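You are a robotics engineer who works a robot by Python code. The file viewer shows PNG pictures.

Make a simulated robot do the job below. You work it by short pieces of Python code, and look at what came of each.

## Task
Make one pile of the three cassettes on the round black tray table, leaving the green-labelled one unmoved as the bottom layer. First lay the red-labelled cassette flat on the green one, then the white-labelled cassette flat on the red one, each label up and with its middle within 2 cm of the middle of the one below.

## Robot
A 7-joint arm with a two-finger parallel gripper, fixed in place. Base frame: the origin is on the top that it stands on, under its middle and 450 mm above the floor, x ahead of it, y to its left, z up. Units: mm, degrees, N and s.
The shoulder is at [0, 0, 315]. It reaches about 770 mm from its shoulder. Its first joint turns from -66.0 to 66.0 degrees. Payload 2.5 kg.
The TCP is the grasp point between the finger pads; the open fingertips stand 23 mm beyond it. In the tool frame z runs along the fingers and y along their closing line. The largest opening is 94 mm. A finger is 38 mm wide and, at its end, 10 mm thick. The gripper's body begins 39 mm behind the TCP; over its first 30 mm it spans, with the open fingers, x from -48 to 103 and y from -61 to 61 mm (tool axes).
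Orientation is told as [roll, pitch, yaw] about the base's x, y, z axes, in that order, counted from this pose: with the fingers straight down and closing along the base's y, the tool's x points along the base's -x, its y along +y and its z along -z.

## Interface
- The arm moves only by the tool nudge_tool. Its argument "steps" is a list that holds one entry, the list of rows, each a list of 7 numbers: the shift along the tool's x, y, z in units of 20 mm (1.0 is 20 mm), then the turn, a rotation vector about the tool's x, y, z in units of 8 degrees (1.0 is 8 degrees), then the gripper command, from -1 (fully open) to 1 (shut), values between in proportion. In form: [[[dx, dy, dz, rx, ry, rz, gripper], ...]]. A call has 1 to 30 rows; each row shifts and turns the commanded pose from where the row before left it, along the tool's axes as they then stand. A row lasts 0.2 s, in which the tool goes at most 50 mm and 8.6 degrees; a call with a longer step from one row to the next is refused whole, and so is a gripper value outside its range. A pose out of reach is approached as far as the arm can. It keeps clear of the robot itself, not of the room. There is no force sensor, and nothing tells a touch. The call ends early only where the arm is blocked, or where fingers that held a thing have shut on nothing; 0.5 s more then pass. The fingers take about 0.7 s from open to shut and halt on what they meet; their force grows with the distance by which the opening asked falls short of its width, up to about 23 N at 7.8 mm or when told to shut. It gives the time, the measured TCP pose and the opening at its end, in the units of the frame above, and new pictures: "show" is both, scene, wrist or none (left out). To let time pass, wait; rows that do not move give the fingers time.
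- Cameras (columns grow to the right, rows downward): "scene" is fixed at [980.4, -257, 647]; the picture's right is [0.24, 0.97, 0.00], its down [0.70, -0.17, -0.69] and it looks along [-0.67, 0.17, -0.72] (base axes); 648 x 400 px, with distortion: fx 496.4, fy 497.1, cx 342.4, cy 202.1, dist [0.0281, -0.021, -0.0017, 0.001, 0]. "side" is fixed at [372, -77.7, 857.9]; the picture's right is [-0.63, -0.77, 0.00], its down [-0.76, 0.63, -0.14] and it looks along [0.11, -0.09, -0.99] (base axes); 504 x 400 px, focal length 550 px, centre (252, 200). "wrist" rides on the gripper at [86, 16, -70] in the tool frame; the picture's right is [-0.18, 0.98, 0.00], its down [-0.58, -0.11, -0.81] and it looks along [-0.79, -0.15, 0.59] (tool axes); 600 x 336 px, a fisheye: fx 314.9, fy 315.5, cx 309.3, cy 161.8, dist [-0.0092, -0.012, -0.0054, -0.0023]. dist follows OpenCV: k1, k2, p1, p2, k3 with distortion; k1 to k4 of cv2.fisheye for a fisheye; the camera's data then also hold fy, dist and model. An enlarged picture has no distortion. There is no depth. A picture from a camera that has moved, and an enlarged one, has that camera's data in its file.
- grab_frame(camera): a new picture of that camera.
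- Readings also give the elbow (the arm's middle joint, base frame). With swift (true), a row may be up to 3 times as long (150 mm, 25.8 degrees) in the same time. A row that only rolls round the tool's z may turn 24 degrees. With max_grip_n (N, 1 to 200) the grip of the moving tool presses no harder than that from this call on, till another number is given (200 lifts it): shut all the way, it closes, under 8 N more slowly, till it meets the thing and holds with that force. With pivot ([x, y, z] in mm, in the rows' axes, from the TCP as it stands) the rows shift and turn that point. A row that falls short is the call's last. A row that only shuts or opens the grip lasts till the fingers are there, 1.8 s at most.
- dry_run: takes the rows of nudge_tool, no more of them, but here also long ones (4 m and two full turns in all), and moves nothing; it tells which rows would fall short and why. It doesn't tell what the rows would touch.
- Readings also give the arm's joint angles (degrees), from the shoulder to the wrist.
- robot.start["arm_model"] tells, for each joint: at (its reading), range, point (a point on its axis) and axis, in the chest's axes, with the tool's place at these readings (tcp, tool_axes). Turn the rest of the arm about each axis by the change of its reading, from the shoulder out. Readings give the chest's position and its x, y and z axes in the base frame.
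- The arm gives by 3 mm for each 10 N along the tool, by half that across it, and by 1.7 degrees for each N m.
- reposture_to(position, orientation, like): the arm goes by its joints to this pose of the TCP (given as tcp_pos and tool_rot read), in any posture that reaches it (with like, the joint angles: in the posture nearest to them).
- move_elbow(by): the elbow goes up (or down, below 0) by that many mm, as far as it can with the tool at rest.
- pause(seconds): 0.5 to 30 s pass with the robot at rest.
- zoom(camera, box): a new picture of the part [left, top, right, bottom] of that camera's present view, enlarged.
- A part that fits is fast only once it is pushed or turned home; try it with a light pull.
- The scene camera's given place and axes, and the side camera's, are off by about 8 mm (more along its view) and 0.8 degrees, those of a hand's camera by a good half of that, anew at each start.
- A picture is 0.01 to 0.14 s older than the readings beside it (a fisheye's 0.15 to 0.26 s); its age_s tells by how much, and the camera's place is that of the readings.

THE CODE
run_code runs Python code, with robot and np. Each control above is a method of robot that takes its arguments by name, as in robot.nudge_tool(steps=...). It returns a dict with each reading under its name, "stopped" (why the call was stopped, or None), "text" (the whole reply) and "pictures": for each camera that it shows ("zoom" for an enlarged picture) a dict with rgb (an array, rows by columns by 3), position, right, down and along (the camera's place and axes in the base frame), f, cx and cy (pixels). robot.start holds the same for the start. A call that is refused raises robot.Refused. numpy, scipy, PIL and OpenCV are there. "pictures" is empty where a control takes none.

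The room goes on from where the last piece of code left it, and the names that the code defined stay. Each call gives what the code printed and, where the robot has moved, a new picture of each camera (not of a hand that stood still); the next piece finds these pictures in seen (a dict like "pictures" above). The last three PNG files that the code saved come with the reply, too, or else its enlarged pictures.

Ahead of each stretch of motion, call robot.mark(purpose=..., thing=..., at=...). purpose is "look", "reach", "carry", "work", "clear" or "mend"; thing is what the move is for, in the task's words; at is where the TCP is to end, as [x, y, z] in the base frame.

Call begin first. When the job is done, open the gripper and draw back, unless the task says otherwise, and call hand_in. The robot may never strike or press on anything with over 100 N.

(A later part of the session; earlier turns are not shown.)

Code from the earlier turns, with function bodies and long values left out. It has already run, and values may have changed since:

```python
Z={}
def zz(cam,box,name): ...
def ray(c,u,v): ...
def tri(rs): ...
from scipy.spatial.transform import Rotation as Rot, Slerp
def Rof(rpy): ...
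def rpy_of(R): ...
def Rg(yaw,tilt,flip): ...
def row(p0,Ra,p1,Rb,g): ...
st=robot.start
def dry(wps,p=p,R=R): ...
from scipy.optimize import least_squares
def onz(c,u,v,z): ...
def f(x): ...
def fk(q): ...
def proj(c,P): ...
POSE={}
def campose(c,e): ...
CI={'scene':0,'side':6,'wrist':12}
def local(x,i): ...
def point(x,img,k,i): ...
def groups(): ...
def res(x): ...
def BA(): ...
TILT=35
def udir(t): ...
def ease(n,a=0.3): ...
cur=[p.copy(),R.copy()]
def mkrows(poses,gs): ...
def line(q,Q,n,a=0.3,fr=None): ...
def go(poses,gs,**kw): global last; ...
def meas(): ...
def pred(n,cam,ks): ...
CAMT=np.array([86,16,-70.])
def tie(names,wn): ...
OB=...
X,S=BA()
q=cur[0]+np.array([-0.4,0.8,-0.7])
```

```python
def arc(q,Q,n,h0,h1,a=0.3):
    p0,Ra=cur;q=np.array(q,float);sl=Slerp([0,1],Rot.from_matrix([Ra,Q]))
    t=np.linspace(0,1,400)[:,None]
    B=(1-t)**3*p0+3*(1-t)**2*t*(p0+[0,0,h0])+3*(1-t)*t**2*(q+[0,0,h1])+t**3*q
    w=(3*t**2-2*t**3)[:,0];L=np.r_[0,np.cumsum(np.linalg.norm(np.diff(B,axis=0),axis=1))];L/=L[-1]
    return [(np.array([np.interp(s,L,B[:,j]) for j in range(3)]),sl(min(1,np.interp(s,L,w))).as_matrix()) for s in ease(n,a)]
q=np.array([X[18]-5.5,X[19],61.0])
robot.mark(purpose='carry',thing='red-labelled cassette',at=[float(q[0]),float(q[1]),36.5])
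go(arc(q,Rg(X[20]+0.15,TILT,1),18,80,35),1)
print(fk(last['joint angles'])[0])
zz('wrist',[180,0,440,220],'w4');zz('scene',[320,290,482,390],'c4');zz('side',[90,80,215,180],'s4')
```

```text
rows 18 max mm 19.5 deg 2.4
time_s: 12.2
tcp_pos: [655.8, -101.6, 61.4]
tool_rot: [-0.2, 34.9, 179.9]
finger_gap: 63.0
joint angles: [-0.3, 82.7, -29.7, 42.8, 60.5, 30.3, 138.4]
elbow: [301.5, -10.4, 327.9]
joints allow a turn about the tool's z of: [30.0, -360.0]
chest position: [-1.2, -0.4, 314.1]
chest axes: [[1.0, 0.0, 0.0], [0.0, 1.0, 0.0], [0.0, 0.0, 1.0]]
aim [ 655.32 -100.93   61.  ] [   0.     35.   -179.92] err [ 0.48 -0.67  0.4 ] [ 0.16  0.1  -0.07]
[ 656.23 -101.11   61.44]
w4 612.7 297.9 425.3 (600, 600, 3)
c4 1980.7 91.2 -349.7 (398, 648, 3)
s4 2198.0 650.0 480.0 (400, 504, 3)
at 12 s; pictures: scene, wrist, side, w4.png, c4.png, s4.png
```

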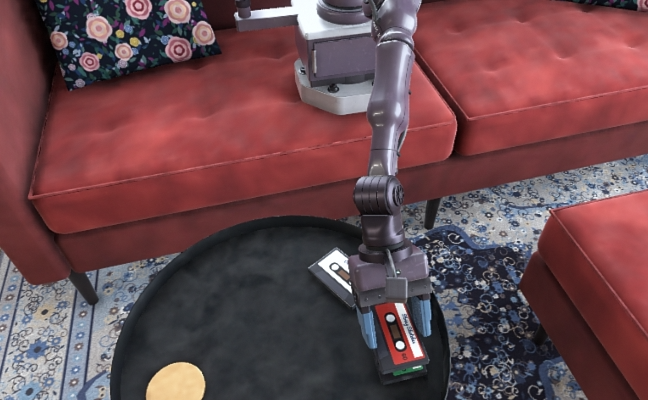

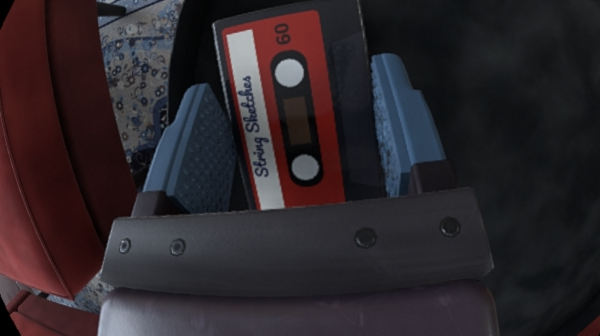

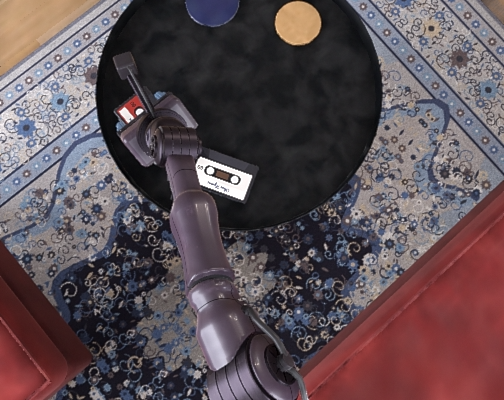

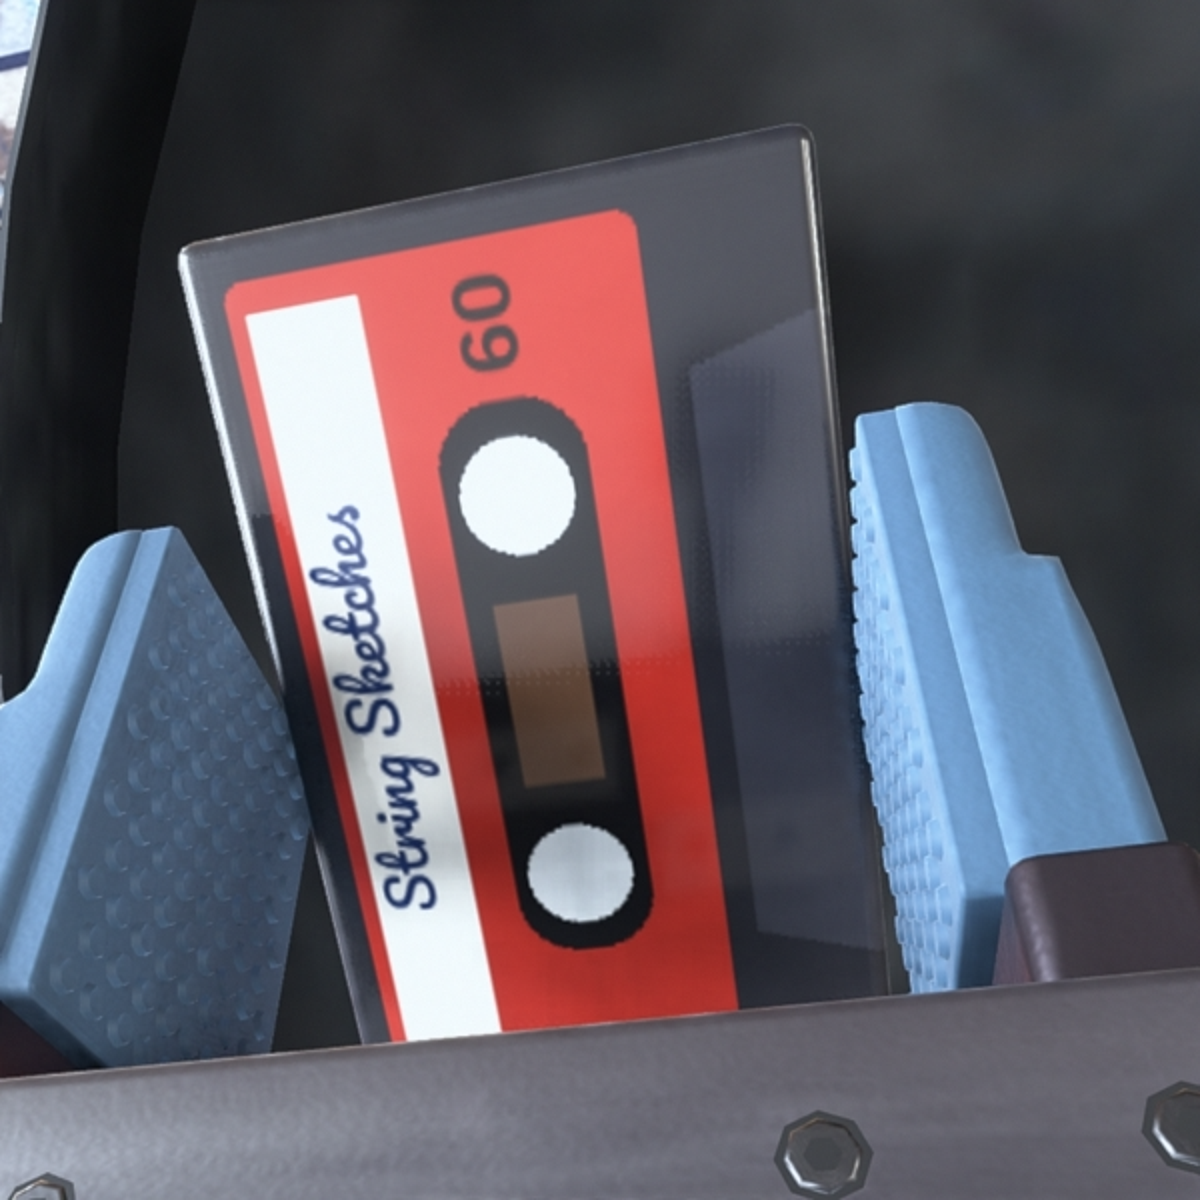

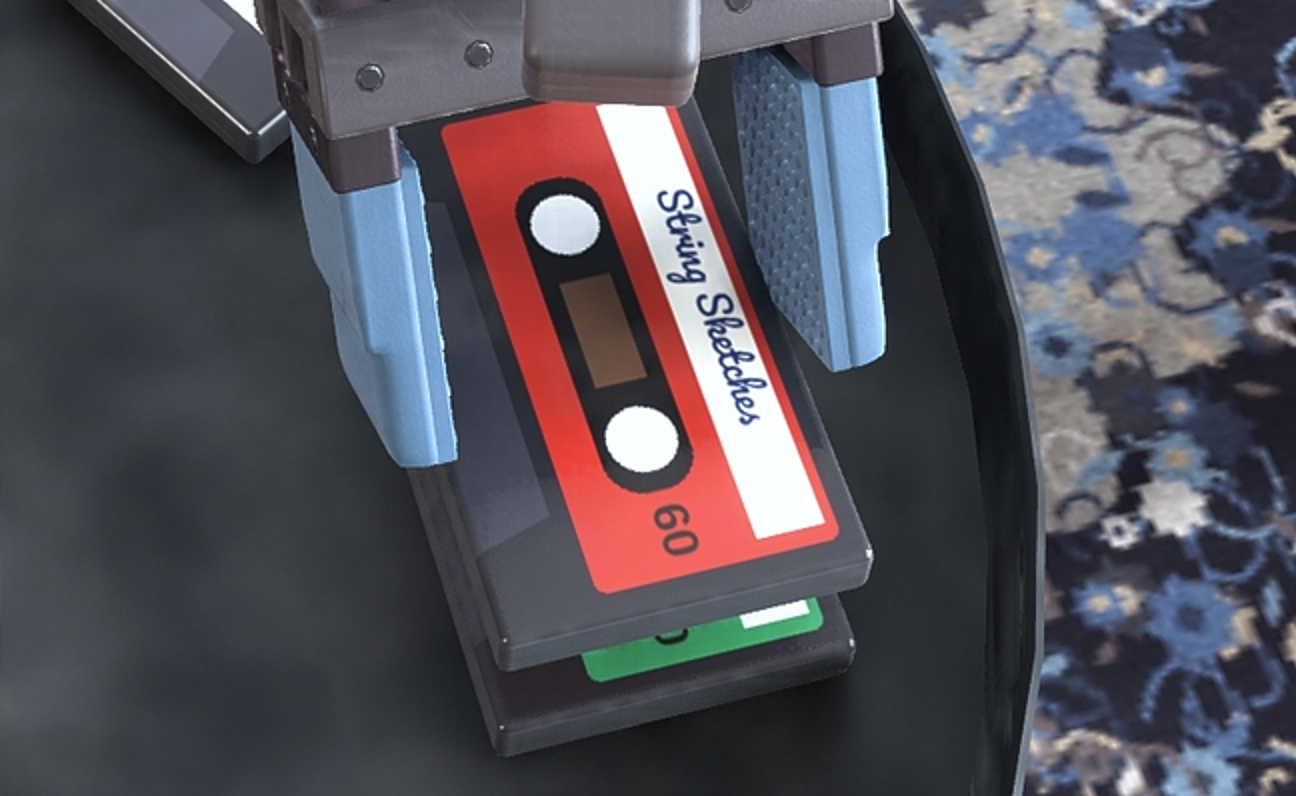

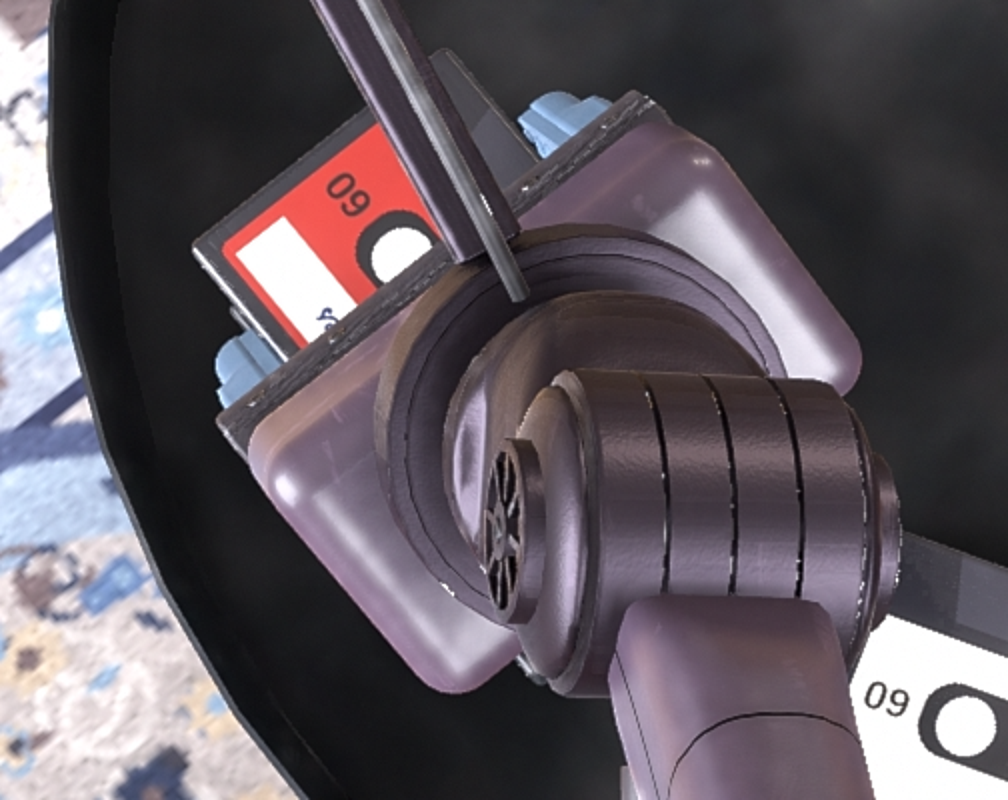

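```python
def fitpose(ol,x0):
    def f(y):
        r=[]
        for img,cam,i,u,v,s in ol:
            x=X.copy();x[18:21]=y[:3];x[27]=y[3]
            r+=list((2*proj(campose(Z[img],X[CI[cam]:CI[cam]+6]),point(x,img,'g',i))-[u,v])/s)
        return r
    s=least_squares(f,x0);print('pose',s.x,'res',abs(s.fun).max());return s.x
y=fitpose([('c4','scene',0,565,224,1),('c4','scene',1,642,438,1),('c4','scene',3,874,556,3),('c4','scene',4,503,644,3),('s4','side',3,191,246,2),('s4','side',4,446,46,2)],[661,-101,0,40])
d=np.array([X[18]-y[0],X[19]-y[1],36.9-61.4]);print(d)
assert np.abs(d[:2]).max()<3 and abs(y[3]-40.5)<2
go(line(cur[0]+d,cur[1],6,0.5),1)
print(fk(last['joint angles'])[0])
zz('wrist',[180,0,440,220],'w5');zz('scene',[320,290,482,390],'c5');zz('side',[90,80,215,180],'s5')
```

```text
pose [ 661.39 -102.76   -0.2    39.17] res 0.7621112541129378
[ -0.57   1.83 -24.5 ]
rows 6 max mm 6.1 deg 0.0
time_s: 13.6
tcp_pos: [655.4, -100.4, 37.1]
tool_rot: [-0.2, 34.9, 179.9]
finger_gap: 63.0
joint angles: [0.4, 86.3, -29.1, 40.0, 60.7, 28.9, 138.6]
elbow: [304.5, -13.7, 312.6]
joints allow a turn about the tool's z of: [30.0, -360.0]
chest position: [-1.2, -0.4, 314.1]
chest axes: [[1.0, 0.0, 0.0], [0.0, 1.0, 0.0], [0.0, 0.0, 1.0]]
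aim [654.76 -99.09  36.5 ] [   0.     35.   -179.92] err [ 0.64 -1.31  0.6 ] [ 0.16  0.1  -0.07]
[ 654.74 -100.39   36.4 ]
w5 612.7 297.9 425.3 (600, 600, 3)
c5 1980.7 91.2 -349.7 (398, 648, 3)
s5 2198.0 650.0 480.0 (400, 504, 3)
at 14 s; pictures: scene, wrist, side, w5.png, c5.png, s5.png
```

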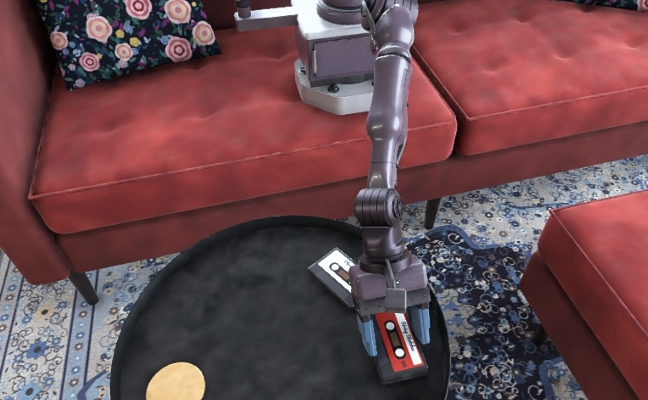

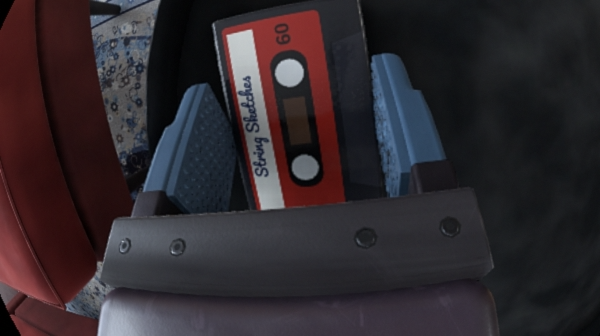

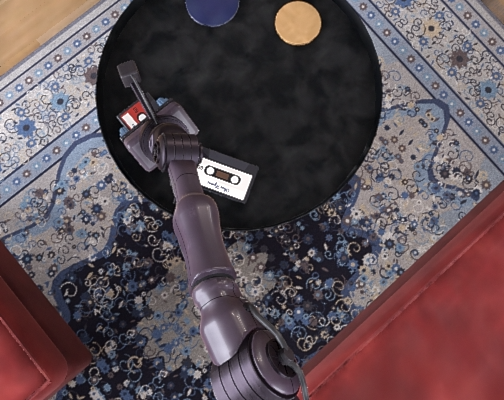

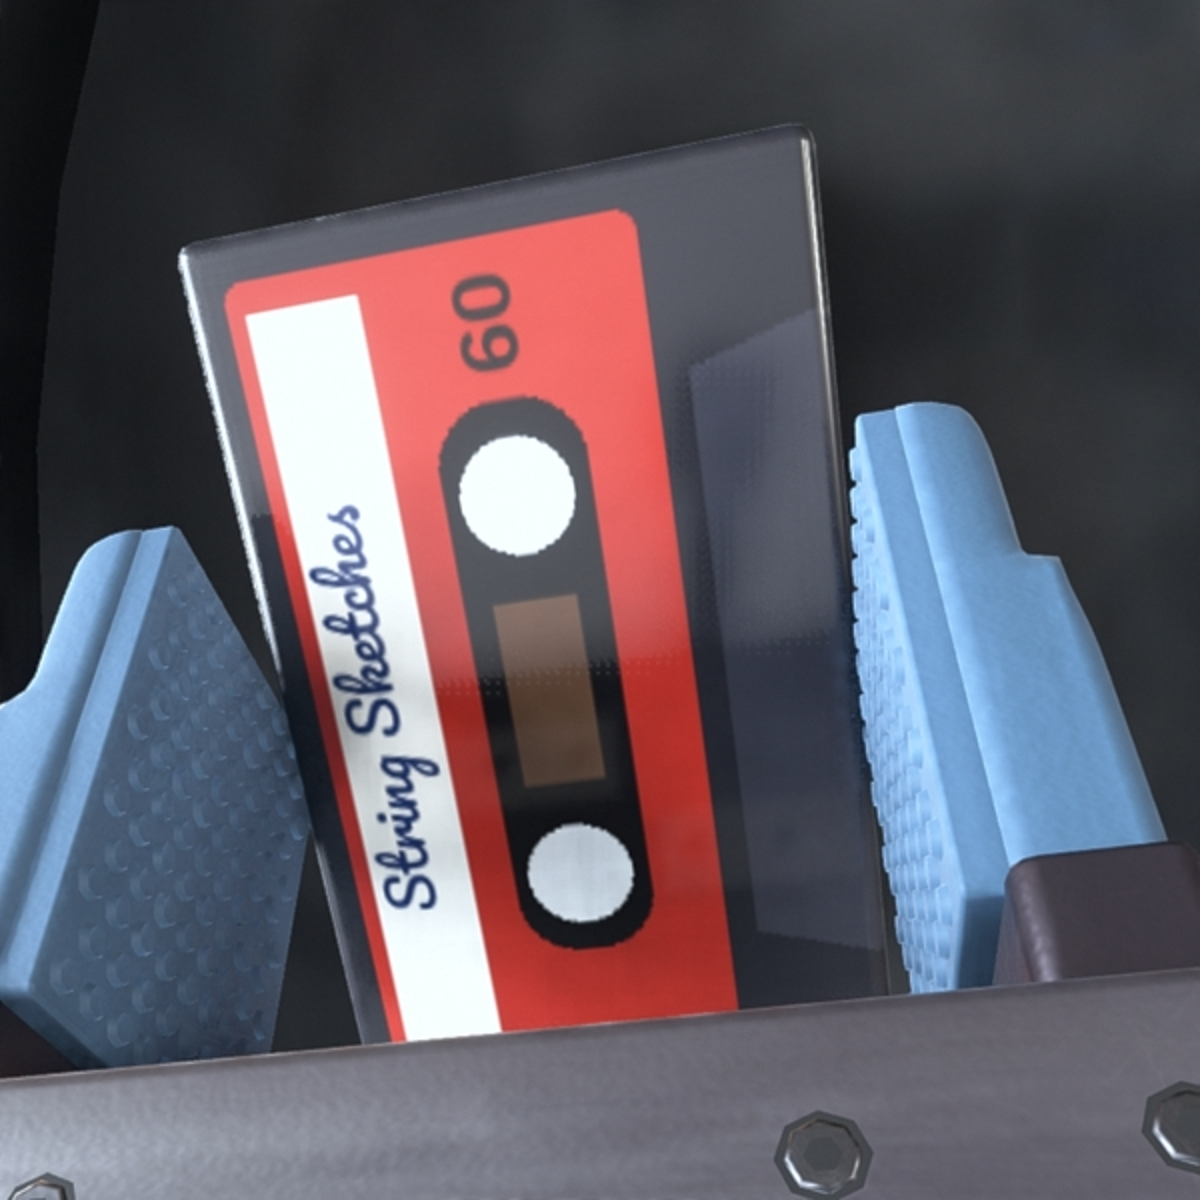

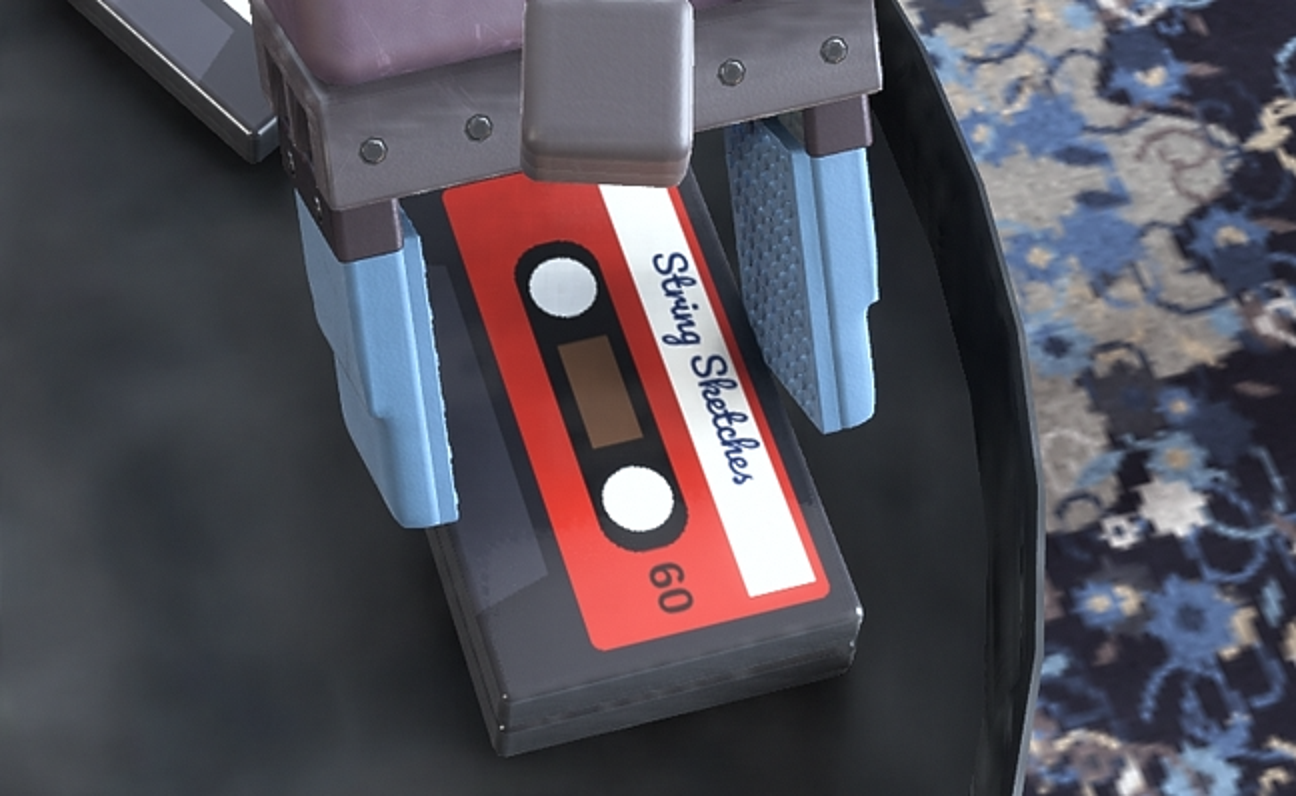

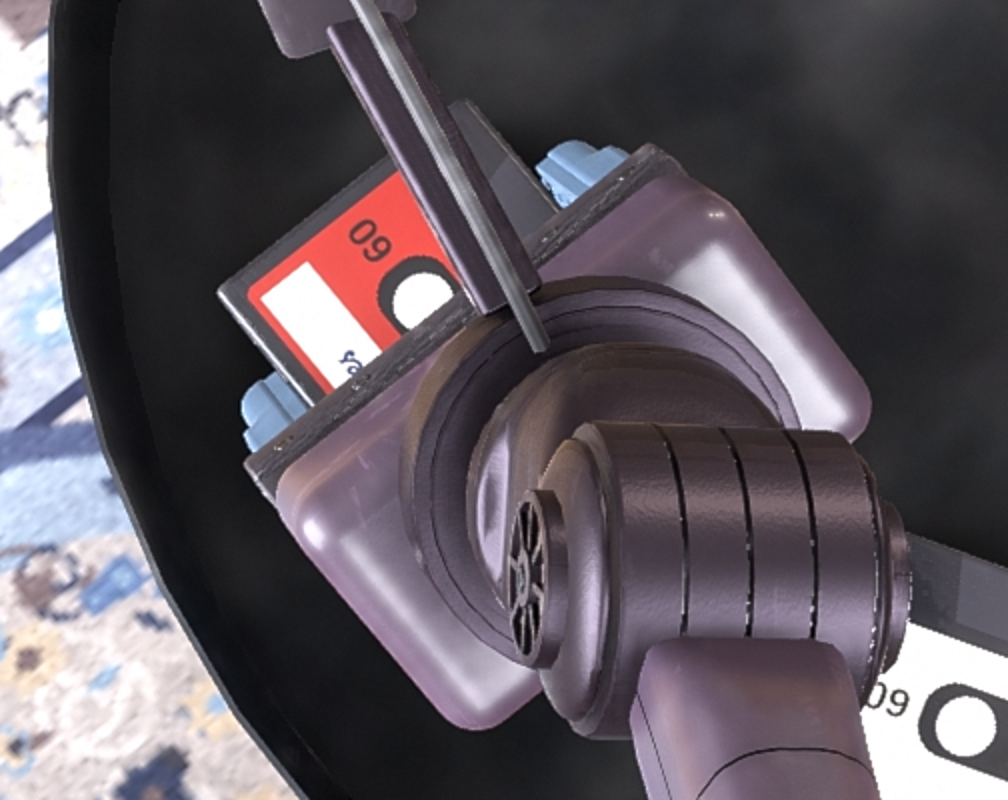

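```python
y=fitpose([('c5','scene',0,563,287,1),('c5','scene',1,638,498,1),('c5','scene',3,863,612,3),('c5','scene',4,503,700,3),('s5','side',3,216,290,2),('s5','side',4,466,97,2)],[661,-101,0,16])
robot.mark(purpose='clear',thing='red-labelled cassette',at=[float(v) for v in cur[0]])
go([(cur[0],cur[1])],-0.82)
assert last['finger_gap']>80
q=np.array([X[21],X[22],60.])-5.3*udir(X[23])
robot.mark(purpose='reach',thing='white-labelled cassette',at=[float(q[0]),float(q[1]),25.0])
go(arc(q,Rg(X[23]+0.15,TILT,1),13,75,30),-0.82)
print(fk(last['joint angles'])[0])
zz('wrist',[180,0,440,220],'w6');zz('scene',[320,290,482,390],'c6');zz('side',[90,80,215,180],'s6')
POSE['w6']=meas();tie(['w6'],'w6');pred('w6','wrist','w')
```

```text
pose [ 660.37 -101.03   -0.2    15.58] res 0.6803255941260318
rows 1 max mm 0.0 deg 0.0
time_s: 14.1
tcp_pos: [655.5, -100.4, 37.1]
tool_rot: [-0.2, 34.9, 179.9]
finger_gap: 85.9
joint angles: [0.4, 86.3, -29.1, 39.9, 60.7, 28.9, 138.6]
elbow: [304.5, -13.7, 312.6]
joints allow a turn about the tool's z of: [30.0, -360.0]
chest position: [-1.2, -0.4, 314.1]
chest axes: [[1.0, 0.0, 0.0], [0.0, 1.0, 0.0], [0.0, 0.0, 1.0]]
aim [654.76 -99.09  36.5 ] [   0.     35.   -179.92] err [ 0.74 -1.31  0.6 ] [ 0.16  0.1  -0.07]
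rows 13 max mm 17.1 deg 3.7
time_s: 17.2
tcp_pos: [525.8, -144.7, 59.4]
tool_rot: [0.0, 35.1, -149.9]
finger_gap: 85.9
joint angles: [19.8, 63.8, -5.8, 79.6, 70.9, 33.8, 68.2]
elbow: [264.6, -97.0, 421.1]
joints allow a turn about the tool's z of: [100.0, -330.0]
chest position: [-1.2, -0.4, 314.1]
chest axes: [[1.0, 0.0, 0.0], [0.0, 1.0, 0.0], [0.0, 0.0, 1.0]]
aim [ 526.02 -143.39   60.  ] [   0.     35.   -149.94] err [-0.22 -1.31 -0.6 ] [ 0.05 -0.09  0.04]
[ 526.98 -144.42   59.67]
w6 612.7 297.9 425.3 (600, 600, 3)
c6 1980.7 91.2 -349.7 (398, 648, 3)
s6 2198.0 650.0 480.0 (400, 504, 3)
reading [ 525.8 -144.7   59.4] by camera [ 526.63 -144.46   60.58]
w6 w [(0, (603, 786)), (1, (555, 480)), (2, (435, 990)), (3, (285, 283)), (4, (785, 188)), (5, (857, 950))]
at 17 s; pictures: scene, wrist, side, w6.png, c6.png, s6.png
```

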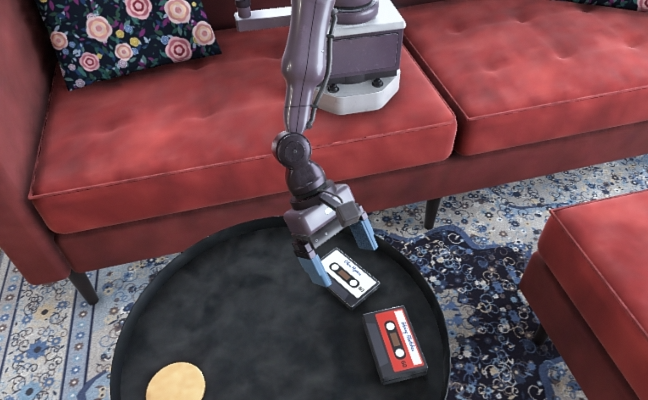

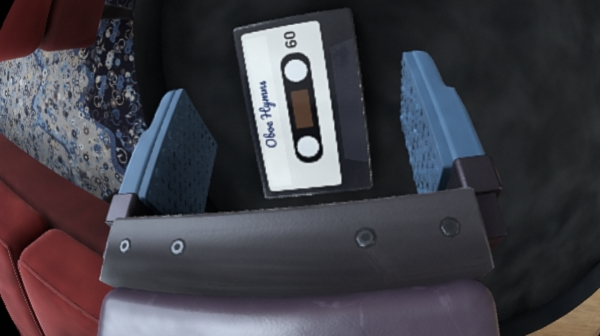

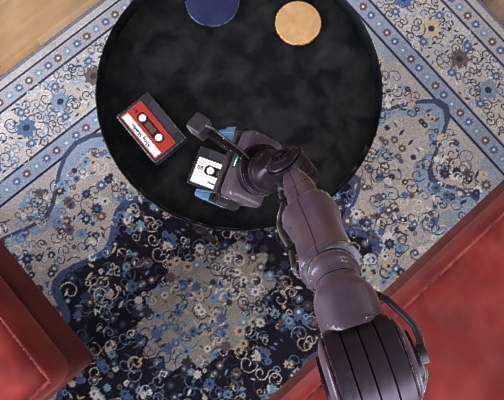

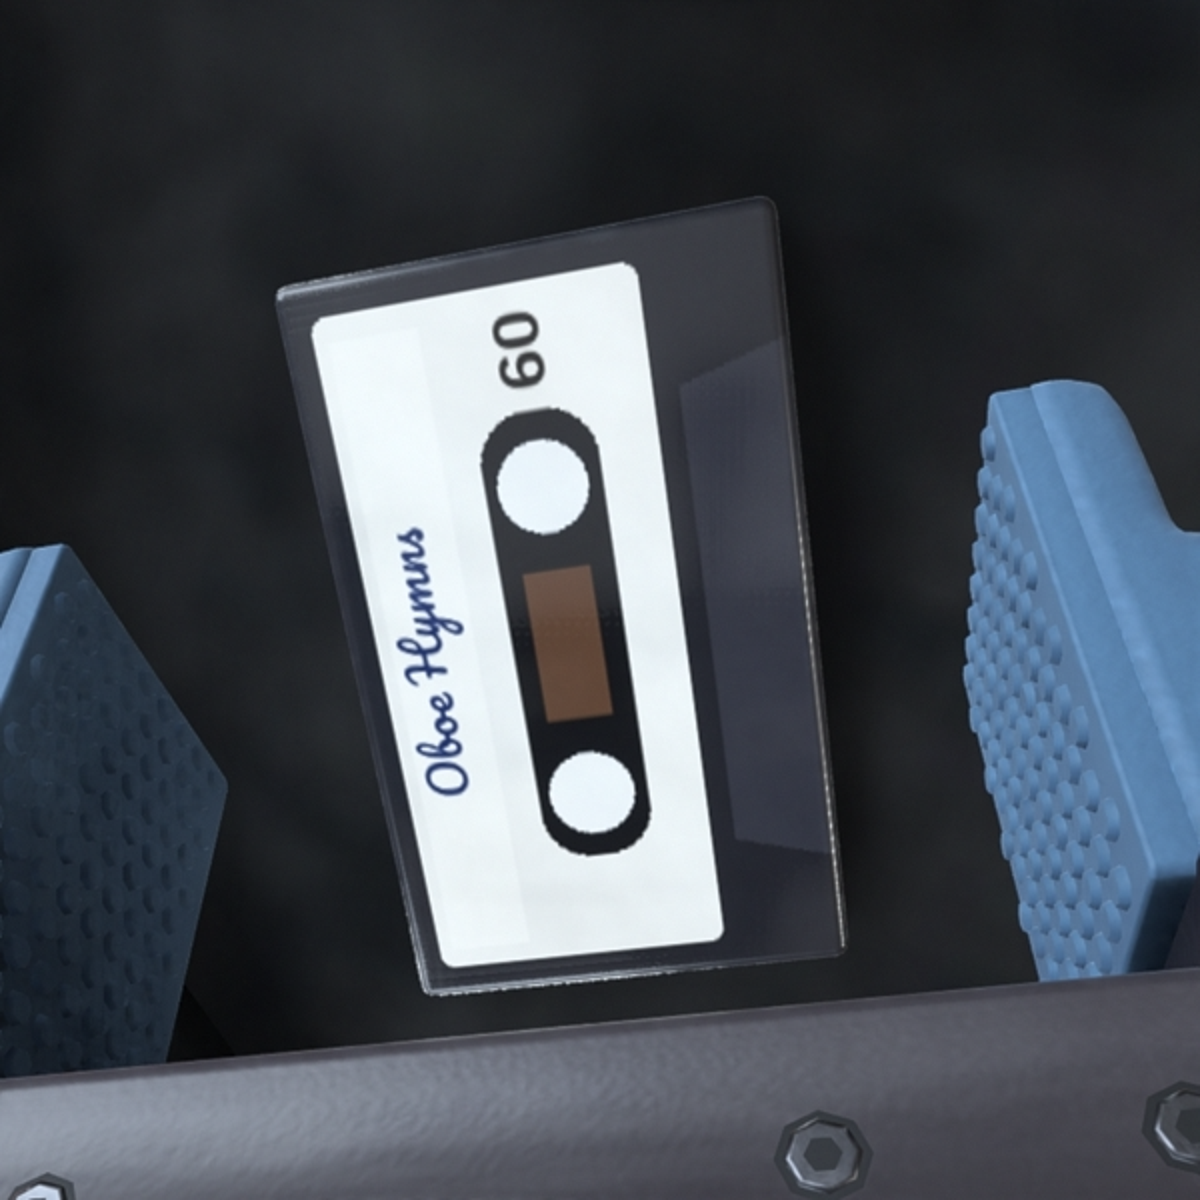

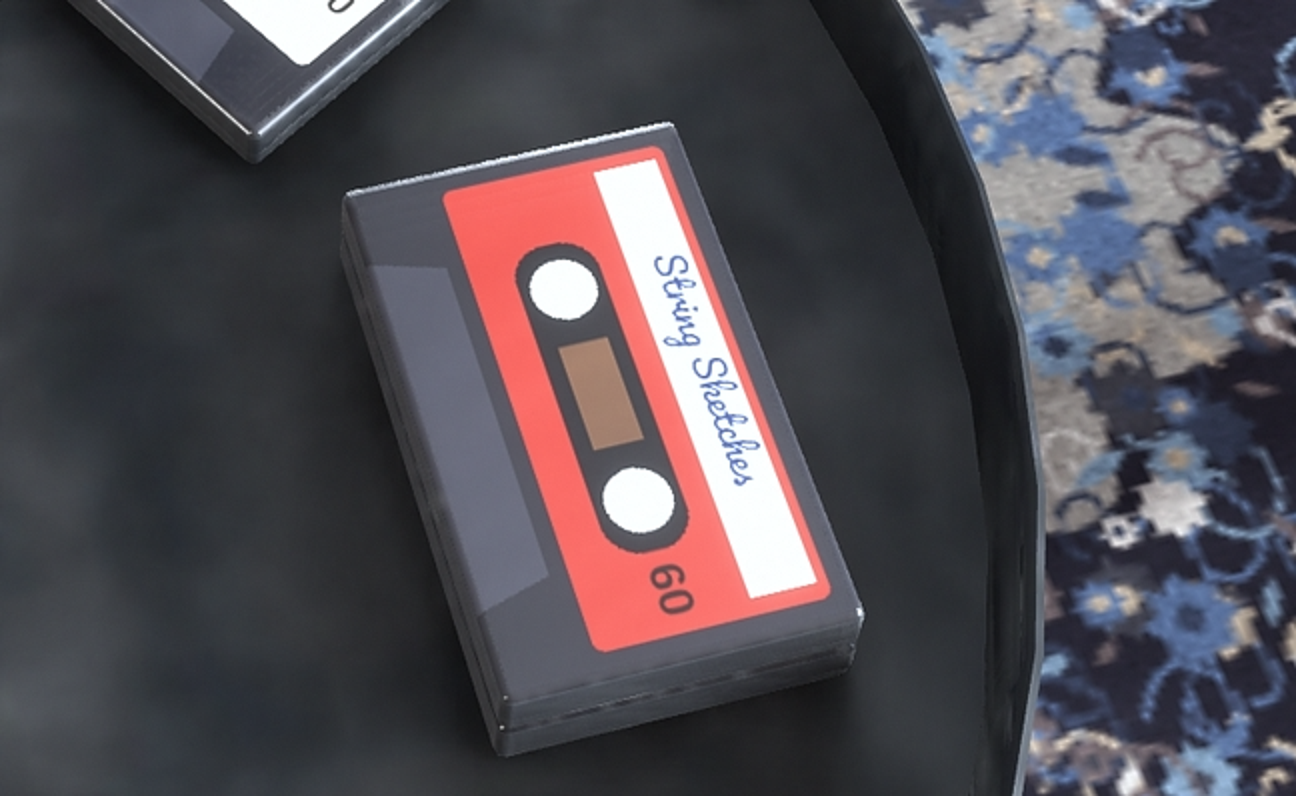

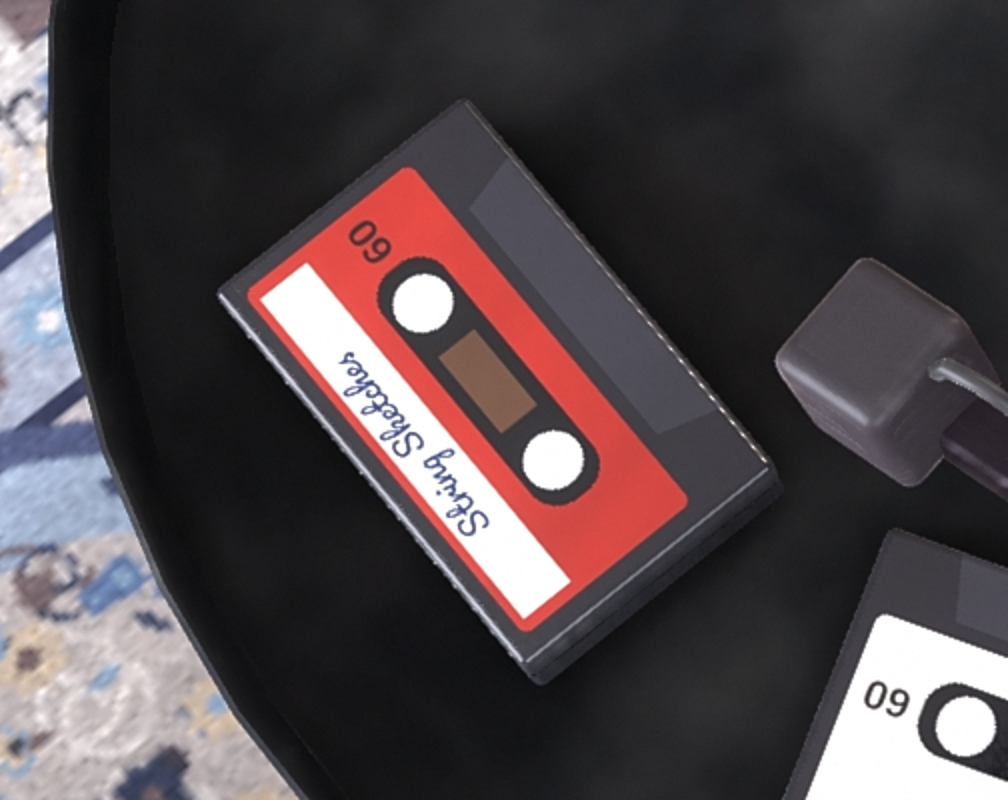

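```python
RED=fitpose([('c6','scene',0,564,289,1),('c6','scene',1,638,500,1),('s6','side',0,554,460,1),('s6','side',1,423,302,1)],[661,-101,0,16])
y=fitpose([('w6','wrist',0,592,792,1.5),('w6','wrist',1,543,486,1.5),('w6','wrist',2,425,995,4),('w6','wrist',3,277,290,4),('w6','wrist',4,773,196,4),('w6','wrist',5,845,955,4)],[530,-141,30,4])
tgt=np.array([y[0],y[1],25.3])-5.4*udir(y[2]);d=tgt-POSE['w6'][0];print(tgt,d)
assert np.abs(d[:2]).max()<4 and abs(y[3]-4.2)<1.5
robot.mark(purpose='reach',thing='white-labelled cassette',at=[float(v) for v in tgt])
ps=line(cur[0]+d,cur[1],6,0.5)
go(ps+[ps[-1]]*5,[-0.82]*7+[1]*4)
print(fk(last['joint angles'])[0])
zz('wrist',[180,0,440,220],'w7');zz('scene',[270,200,432,300],'c7')
```

```text
pose [ 660.71 -101.07   -0.14   15.53] res 1.021648955332921
pose [ 529.27 -139.64   29.81    4.38] res 0.6932464401599816
[ 524.58 -142.32   25.3 ] [ -1.63   2.26 -34.69]
rows 11 max mm 8.7 deg 0.0
time_s: 19.8
tcp_pos: [523.2, -140.5, 24.2]
tool_rot: [0.0, 35.1, -149.9]
finger_gap: 63.0
joint angles: [21.2, 68.6, -3.3, 77.9, 73.5, 31.2, 63.7]
elbow: [270.0, -105.0, 396.7]
joints allow a turn about the tool's z of: [110.0, -330.0]
chest position: [-1.2, -0.4, 314.1]
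chest axes: [[1.0, 0.0, 0.0], [0.0, 1.0, 0.0], [0.0, 0.0, 1.0]]
aim [ 524.38 -141.13   25.31] [   0.     35.   -149.94] err [-1.18  0.63 -1.11] [ 0.05 -0.09  0.04]
[ 523.44 -140.71   24.19]
w7 612.7 297.9 425.3 (600, 600, 3)
c7 1977.3 290.0 8.3 (398, 648, 3)
at 20 s; pictures: scene, wrist, side, w7.png, c7.png
```

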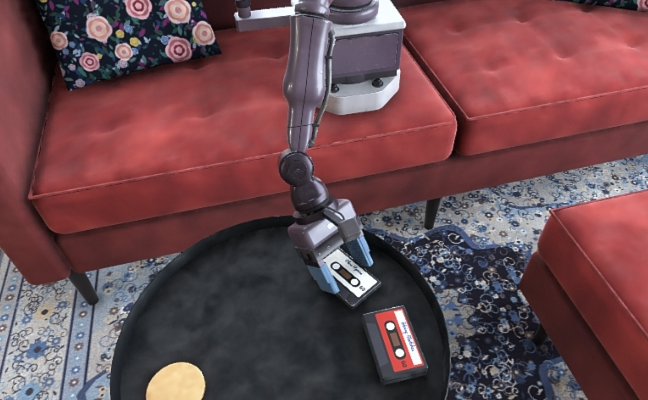

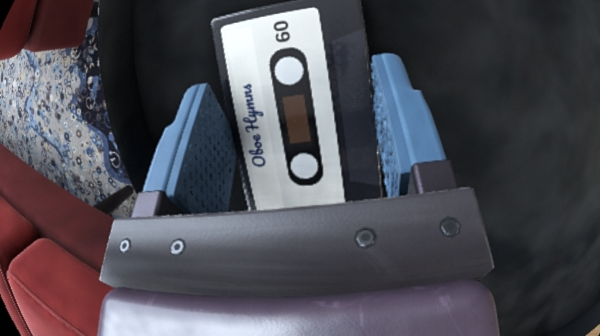

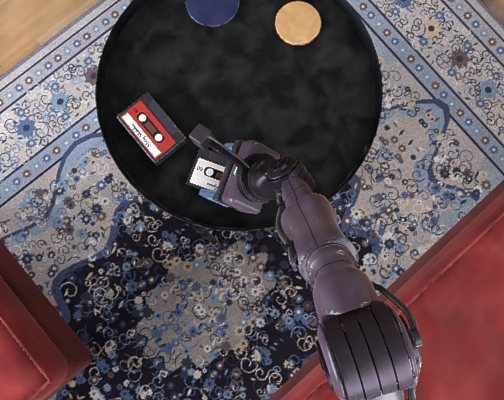

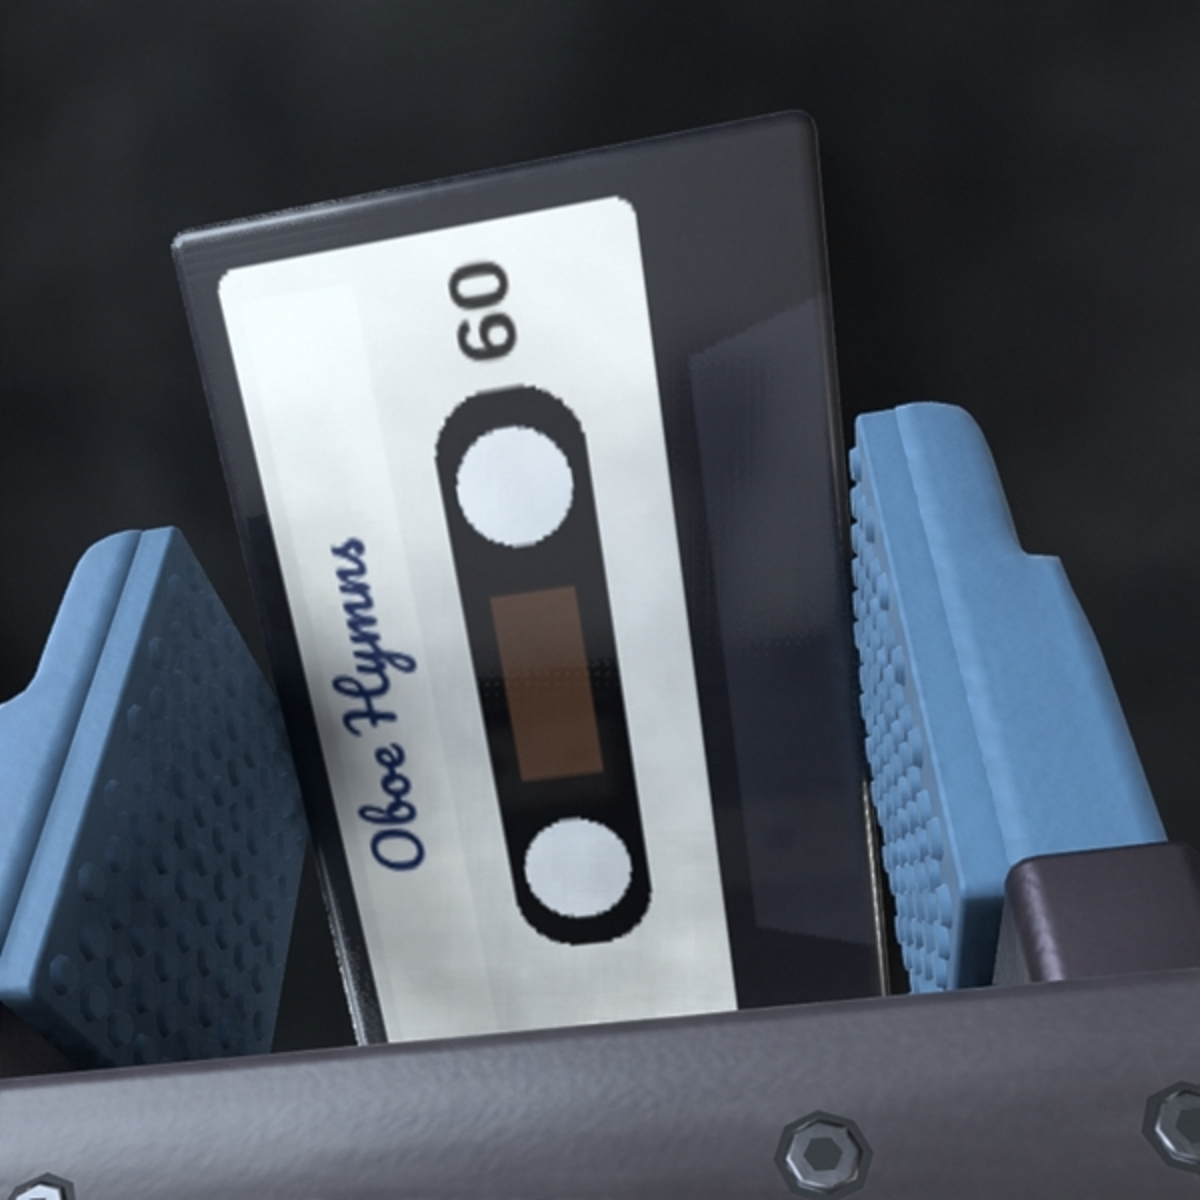

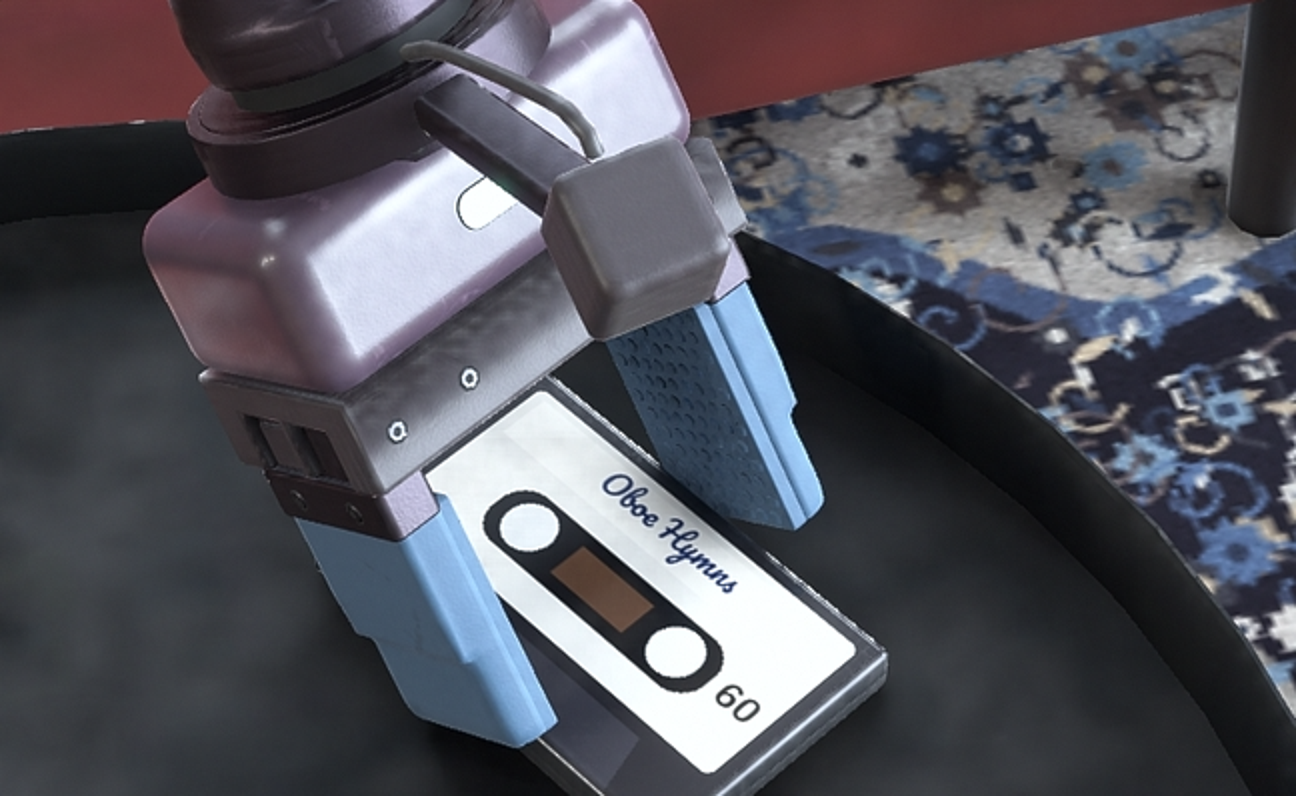

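```python
q=np.array([654.2,-99.3,67.0])
robot.mark(purpose='carry',thing='white-labelled cassette',at=[654.3,-100.4,46.7])
go(arc(q,Rg(0.15,TILT,1),15,90,25),1)
print(fk(last['joint angles'])[0])
zz('wrist',[180,0,440,220],'w8');zz('scene',[320,290,482,390],'c8');zz('side',[90,80,215,180],'s8')
```

```text
rows 15 max mm 15.4 deg 3.4
time_s: 21.7
tcp_pos: [573.5, -125.9, 88.0]
tool_rot: [-0.3, 34.9, -161.4]
finger_gap: 0.1
joint angles: [11.3, 63.7, -11.0, 73.3, 68.9, 29.8, 89.7]
elbow: [273.2, -57.7, 424.8]
joints allow a turn about the tool's z of: [80.0, -350.0]
chest position: [-1.2, -0.4, 314.1]
chest axes: [[1.0, 0.0, 0.0], [0.0, 1.0, 0.0], [0.0, 0.0, 1.0]]
stopped in row 8: the held thing left the tool; the commanded pose is now the measured one
aim [654.2 -99.3  67. ] [   0.     35.   -179.85] err [-80.7 -26.6  21. ] [ 0.23  0.14 18.62]
[ 574.18 -124.47   87.19]
w8 612.7 297.9 425.3 (600, 600, 3)
c8 1980.7 91.2 -349.7 (398, 648, 3)
s8 2198.0 650.0 480.0 (400, 504, 3)
at 22 s; pictures: scene, wrist, side, w8.png, c8.png, s8.png
```

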